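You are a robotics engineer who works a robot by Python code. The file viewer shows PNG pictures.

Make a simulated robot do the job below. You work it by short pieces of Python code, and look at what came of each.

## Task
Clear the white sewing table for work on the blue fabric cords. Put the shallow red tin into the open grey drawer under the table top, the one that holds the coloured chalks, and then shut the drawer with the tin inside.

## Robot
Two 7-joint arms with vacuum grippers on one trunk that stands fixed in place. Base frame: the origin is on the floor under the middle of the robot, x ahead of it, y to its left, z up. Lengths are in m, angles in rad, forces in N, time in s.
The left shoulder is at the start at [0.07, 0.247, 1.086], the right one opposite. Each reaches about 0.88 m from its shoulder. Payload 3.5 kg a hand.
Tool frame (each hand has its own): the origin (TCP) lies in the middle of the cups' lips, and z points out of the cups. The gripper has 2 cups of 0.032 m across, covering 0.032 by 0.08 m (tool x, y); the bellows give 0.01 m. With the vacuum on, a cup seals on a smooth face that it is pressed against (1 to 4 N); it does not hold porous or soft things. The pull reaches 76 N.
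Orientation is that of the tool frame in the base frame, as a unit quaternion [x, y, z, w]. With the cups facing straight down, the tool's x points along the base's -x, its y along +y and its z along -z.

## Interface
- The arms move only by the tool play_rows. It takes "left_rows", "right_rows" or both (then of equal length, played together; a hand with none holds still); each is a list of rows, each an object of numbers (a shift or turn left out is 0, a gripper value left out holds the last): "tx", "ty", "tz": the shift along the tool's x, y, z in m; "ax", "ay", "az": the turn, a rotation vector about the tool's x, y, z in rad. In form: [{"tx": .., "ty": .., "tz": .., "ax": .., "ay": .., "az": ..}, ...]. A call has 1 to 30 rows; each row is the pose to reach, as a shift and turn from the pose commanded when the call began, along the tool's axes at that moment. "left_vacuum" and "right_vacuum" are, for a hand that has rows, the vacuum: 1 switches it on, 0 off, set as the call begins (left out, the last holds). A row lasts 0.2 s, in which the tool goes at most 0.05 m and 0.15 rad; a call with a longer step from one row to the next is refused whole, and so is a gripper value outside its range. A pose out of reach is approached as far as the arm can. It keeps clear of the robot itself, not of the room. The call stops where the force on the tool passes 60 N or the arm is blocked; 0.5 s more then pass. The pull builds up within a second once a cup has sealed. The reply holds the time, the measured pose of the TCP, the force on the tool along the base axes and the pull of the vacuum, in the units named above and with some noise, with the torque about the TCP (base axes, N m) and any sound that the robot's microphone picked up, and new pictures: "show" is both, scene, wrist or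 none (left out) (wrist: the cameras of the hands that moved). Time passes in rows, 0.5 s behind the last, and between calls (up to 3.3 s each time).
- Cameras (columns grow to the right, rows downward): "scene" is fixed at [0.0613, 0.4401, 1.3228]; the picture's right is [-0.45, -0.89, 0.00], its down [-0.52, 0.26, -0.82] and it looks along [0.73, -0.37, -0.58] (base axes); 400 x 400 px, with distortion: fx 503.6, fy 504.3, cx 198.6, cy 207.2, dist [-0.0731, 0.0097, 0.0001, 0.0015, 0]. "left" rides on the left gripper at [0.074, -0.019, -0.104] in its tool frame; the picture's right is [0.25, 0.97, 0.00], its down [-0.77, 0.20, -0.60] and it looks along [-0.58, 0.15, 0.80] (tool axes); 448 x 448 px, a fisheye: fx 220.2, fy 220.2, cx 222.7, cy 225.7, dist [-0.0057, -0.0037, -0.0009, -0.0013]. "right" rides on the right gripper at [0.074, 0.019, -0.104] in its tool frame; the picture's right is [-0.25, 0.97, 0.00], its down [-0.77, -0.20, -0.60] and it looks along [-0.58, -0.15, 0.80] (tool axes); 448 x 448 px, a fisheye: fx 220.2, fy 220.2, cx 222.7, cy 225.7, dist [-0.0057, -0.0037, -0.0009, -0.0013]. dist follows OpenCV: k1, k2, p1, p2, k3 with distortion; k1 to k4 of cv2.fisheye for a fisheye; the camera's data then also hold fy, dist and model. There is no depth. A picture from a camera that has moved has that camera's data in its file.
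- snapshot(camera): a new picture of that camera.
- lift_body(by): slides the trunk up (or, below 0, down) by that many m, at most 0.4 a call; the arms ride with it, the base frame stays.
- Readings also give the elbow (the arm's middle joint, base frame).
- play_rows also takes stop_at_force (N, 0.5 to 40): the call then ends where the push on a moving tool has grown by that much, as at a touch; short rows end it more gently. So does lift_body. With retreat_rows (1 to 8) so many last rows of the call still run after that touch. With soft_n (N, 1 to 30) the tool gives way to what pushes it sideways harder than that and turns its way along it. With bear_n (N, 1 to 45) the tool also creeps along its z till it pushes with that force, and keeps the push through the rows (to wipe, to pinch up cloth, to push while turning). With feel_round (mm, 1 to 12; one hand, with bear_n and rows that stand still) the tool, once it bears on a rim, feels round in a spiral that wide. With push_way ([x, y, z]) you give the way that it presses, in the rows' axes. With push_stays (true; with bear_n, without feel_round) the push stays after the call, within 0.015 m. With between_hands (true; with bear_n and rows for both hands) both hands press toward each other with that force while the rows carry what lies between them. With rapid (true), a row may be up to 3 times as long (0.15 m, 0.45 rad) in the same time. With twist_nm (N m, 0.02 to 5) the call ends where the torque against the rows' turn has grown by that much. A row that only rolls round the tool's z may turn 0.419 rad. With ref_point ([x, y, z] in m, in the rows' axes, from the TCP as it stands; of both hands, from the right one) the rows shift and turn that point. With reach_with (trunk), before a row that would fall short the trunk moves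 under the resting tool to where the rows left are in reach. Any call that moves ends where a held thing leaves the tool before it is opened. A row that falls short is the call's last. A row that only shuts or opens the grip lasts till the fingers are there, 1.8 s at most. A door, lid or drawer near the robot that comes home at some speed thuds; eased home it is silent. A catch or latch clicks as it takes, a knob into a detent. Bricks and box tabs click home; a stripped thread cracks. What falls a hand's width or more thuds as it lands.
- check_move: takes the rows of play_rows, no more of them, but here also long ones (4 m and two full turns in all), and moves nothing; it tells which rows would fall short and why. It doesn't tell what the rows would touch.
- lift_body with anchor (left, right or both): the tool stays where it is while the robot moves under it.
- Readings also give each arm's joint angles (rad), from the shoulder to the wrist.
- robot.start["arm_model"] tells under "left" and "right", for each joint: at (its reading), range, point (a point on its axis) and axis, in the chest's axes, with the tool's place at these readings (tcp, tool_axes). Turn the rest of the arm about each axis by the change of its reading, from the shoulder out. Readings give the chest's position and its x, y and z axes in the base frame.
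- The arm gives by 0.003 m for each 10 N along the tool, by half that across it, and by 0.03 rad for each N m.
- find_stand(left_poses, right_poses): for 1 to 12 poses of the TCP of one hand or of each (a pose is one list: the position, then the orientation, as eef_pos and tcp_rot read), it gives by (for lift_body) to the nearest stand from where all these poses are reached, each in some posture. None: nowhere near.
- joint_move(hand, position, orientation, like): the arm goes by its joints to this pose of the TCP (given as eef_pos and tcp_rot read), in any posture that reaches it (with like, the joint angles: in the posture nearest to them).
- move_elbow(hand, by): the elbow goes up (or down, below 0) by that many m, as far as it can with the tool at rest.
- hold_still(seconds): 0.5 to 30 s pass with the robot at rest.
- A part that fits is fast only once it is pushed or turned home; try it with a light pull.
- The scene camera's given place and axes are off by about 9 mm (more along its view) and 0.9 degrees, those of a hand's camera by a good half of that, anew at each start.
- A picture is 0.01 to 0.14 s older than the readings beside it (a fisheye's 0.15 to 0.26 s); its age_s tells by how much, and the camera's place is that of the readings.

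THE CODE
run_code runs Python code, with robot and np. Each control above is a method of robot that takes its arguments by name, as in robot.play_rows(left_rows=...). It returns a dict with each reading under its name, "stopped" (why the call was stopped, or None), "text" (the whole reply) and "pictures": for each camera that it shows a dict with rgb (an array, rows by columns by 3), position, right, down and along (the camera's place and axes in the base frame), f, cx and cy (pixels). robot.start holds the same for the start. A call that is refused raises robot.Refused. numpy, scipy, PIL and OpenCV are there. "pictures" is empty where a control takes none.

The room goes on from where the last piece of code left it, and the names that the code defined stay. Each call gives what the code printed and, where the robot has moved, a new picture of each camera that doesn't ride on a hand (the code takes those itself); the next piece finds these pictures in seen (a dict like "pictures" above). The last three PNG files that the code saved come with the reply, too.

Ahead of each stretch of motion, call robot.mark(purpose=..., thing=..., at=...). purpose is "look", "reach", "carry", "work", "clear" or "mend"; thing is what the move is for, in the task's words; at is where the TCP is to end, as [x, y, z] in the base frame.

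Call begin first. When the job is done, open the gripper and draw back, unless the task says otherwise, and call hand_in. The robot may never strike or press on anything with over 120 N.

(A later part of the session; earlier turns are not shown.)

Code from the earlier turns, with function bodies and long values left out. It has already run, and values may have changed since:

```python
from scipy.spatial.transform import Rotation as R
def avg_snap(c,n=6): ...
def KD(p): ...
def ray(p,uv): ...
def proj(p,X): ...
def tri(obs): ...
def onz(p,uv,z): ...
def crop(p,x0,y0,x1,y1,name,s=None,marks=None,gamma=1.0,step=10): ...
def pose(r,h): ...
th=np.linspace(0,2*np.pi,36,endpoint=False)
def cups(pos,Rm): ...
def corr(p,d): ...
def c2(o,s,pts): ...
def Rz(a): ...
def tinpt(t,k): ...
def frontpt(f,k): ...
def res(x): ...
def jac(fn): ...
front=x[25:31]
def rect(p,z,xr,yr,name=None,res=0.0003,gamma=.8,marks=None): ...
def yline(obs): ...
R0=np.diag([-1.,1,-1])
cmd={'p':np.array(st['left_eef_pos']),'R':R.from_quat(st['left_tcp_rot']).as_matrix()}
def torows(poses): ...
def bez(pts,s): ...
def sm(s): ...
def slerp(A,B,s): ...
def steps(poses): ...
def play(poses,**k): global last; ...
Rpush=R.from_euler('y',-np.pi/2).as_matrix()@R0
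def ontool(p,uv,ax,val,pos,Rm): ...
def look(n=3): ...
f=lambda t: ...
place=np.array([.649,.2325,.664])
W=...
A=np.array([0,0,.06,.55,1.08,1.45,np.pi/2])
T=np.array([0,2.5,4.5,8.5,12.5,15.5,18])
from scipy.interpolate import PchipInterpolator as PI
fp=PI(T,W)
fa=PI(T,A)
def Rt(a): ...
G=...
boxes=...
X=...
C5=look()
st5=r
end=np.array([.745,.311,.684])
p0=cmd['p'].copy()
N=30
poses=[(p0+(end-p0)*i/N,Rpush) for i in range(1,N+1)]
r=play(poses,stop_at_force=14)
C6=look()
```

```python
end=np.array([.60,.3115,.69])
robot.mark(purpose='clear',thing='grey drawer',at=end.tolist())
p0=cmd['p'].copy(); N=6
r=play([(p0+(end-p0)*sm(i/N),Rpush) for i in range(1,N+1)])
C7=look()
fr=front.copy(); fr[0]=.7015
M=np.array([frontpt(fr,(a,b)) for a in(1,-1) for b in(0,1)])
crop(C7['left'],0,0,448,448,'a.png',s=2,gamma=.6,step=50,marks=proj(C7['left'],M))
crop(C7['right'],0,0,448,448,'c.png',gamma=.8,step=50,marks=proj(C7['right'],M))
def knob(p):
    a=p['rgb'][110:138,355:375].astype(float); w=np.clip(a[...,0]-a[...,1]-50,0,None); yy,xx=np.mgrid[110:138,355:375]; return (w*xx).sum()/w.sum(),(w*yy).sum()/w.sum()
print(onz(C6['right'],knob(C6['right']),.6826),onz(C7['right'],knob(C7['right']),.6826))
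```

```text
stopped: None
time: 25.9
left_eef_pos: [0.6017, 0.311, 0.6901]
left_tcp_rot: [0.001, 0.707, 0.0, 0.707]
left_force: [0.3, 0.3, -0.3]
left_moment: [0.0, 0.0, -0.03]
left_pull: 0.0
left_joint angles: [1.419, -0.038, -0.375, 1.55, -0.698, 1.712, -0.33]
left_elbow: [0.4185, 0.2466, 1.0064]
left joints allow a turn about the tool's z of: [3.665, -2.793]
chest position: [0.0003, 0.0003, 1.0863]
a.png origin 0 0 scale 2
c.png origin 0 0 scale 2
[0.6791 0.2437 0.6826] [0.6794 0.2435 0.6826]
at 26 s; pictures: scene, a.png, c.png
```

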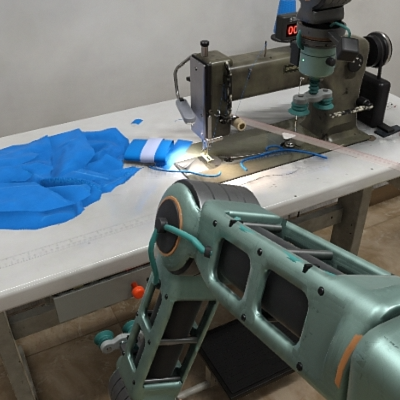

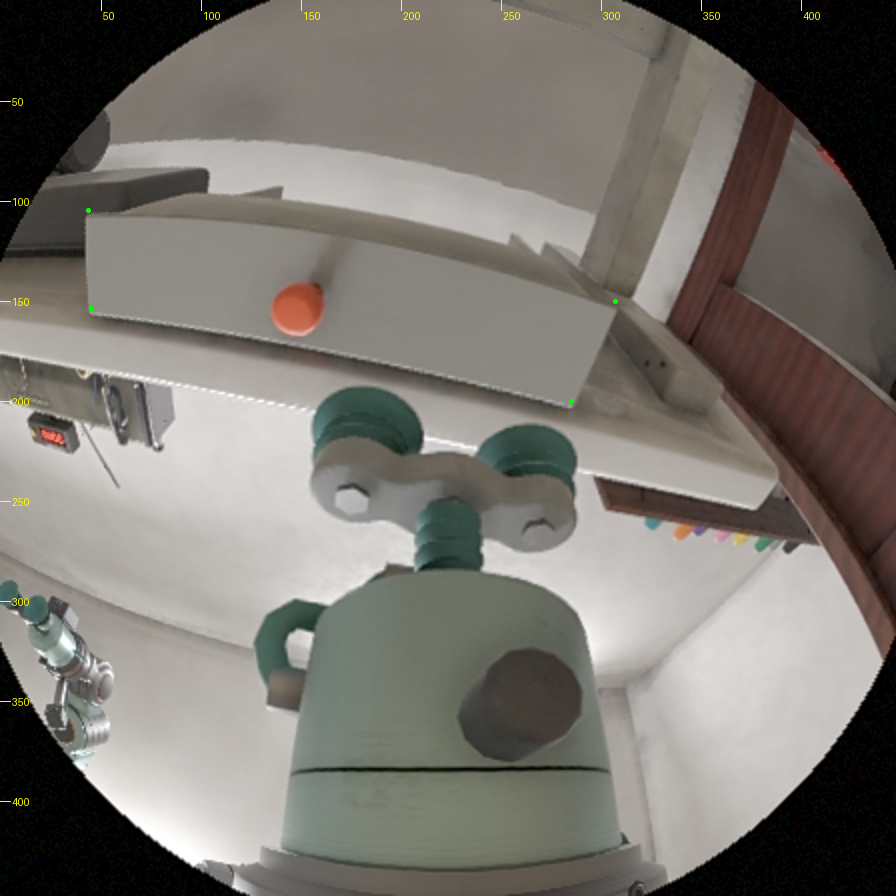

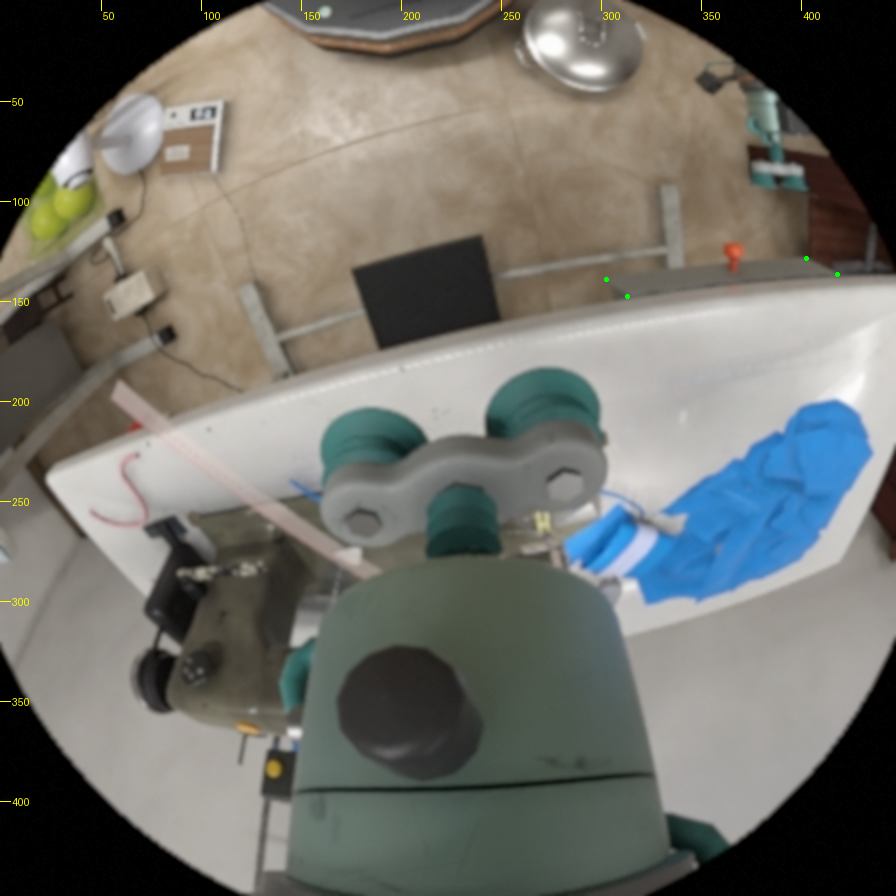

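Request:
hand_in()

```text
Handed in.
```

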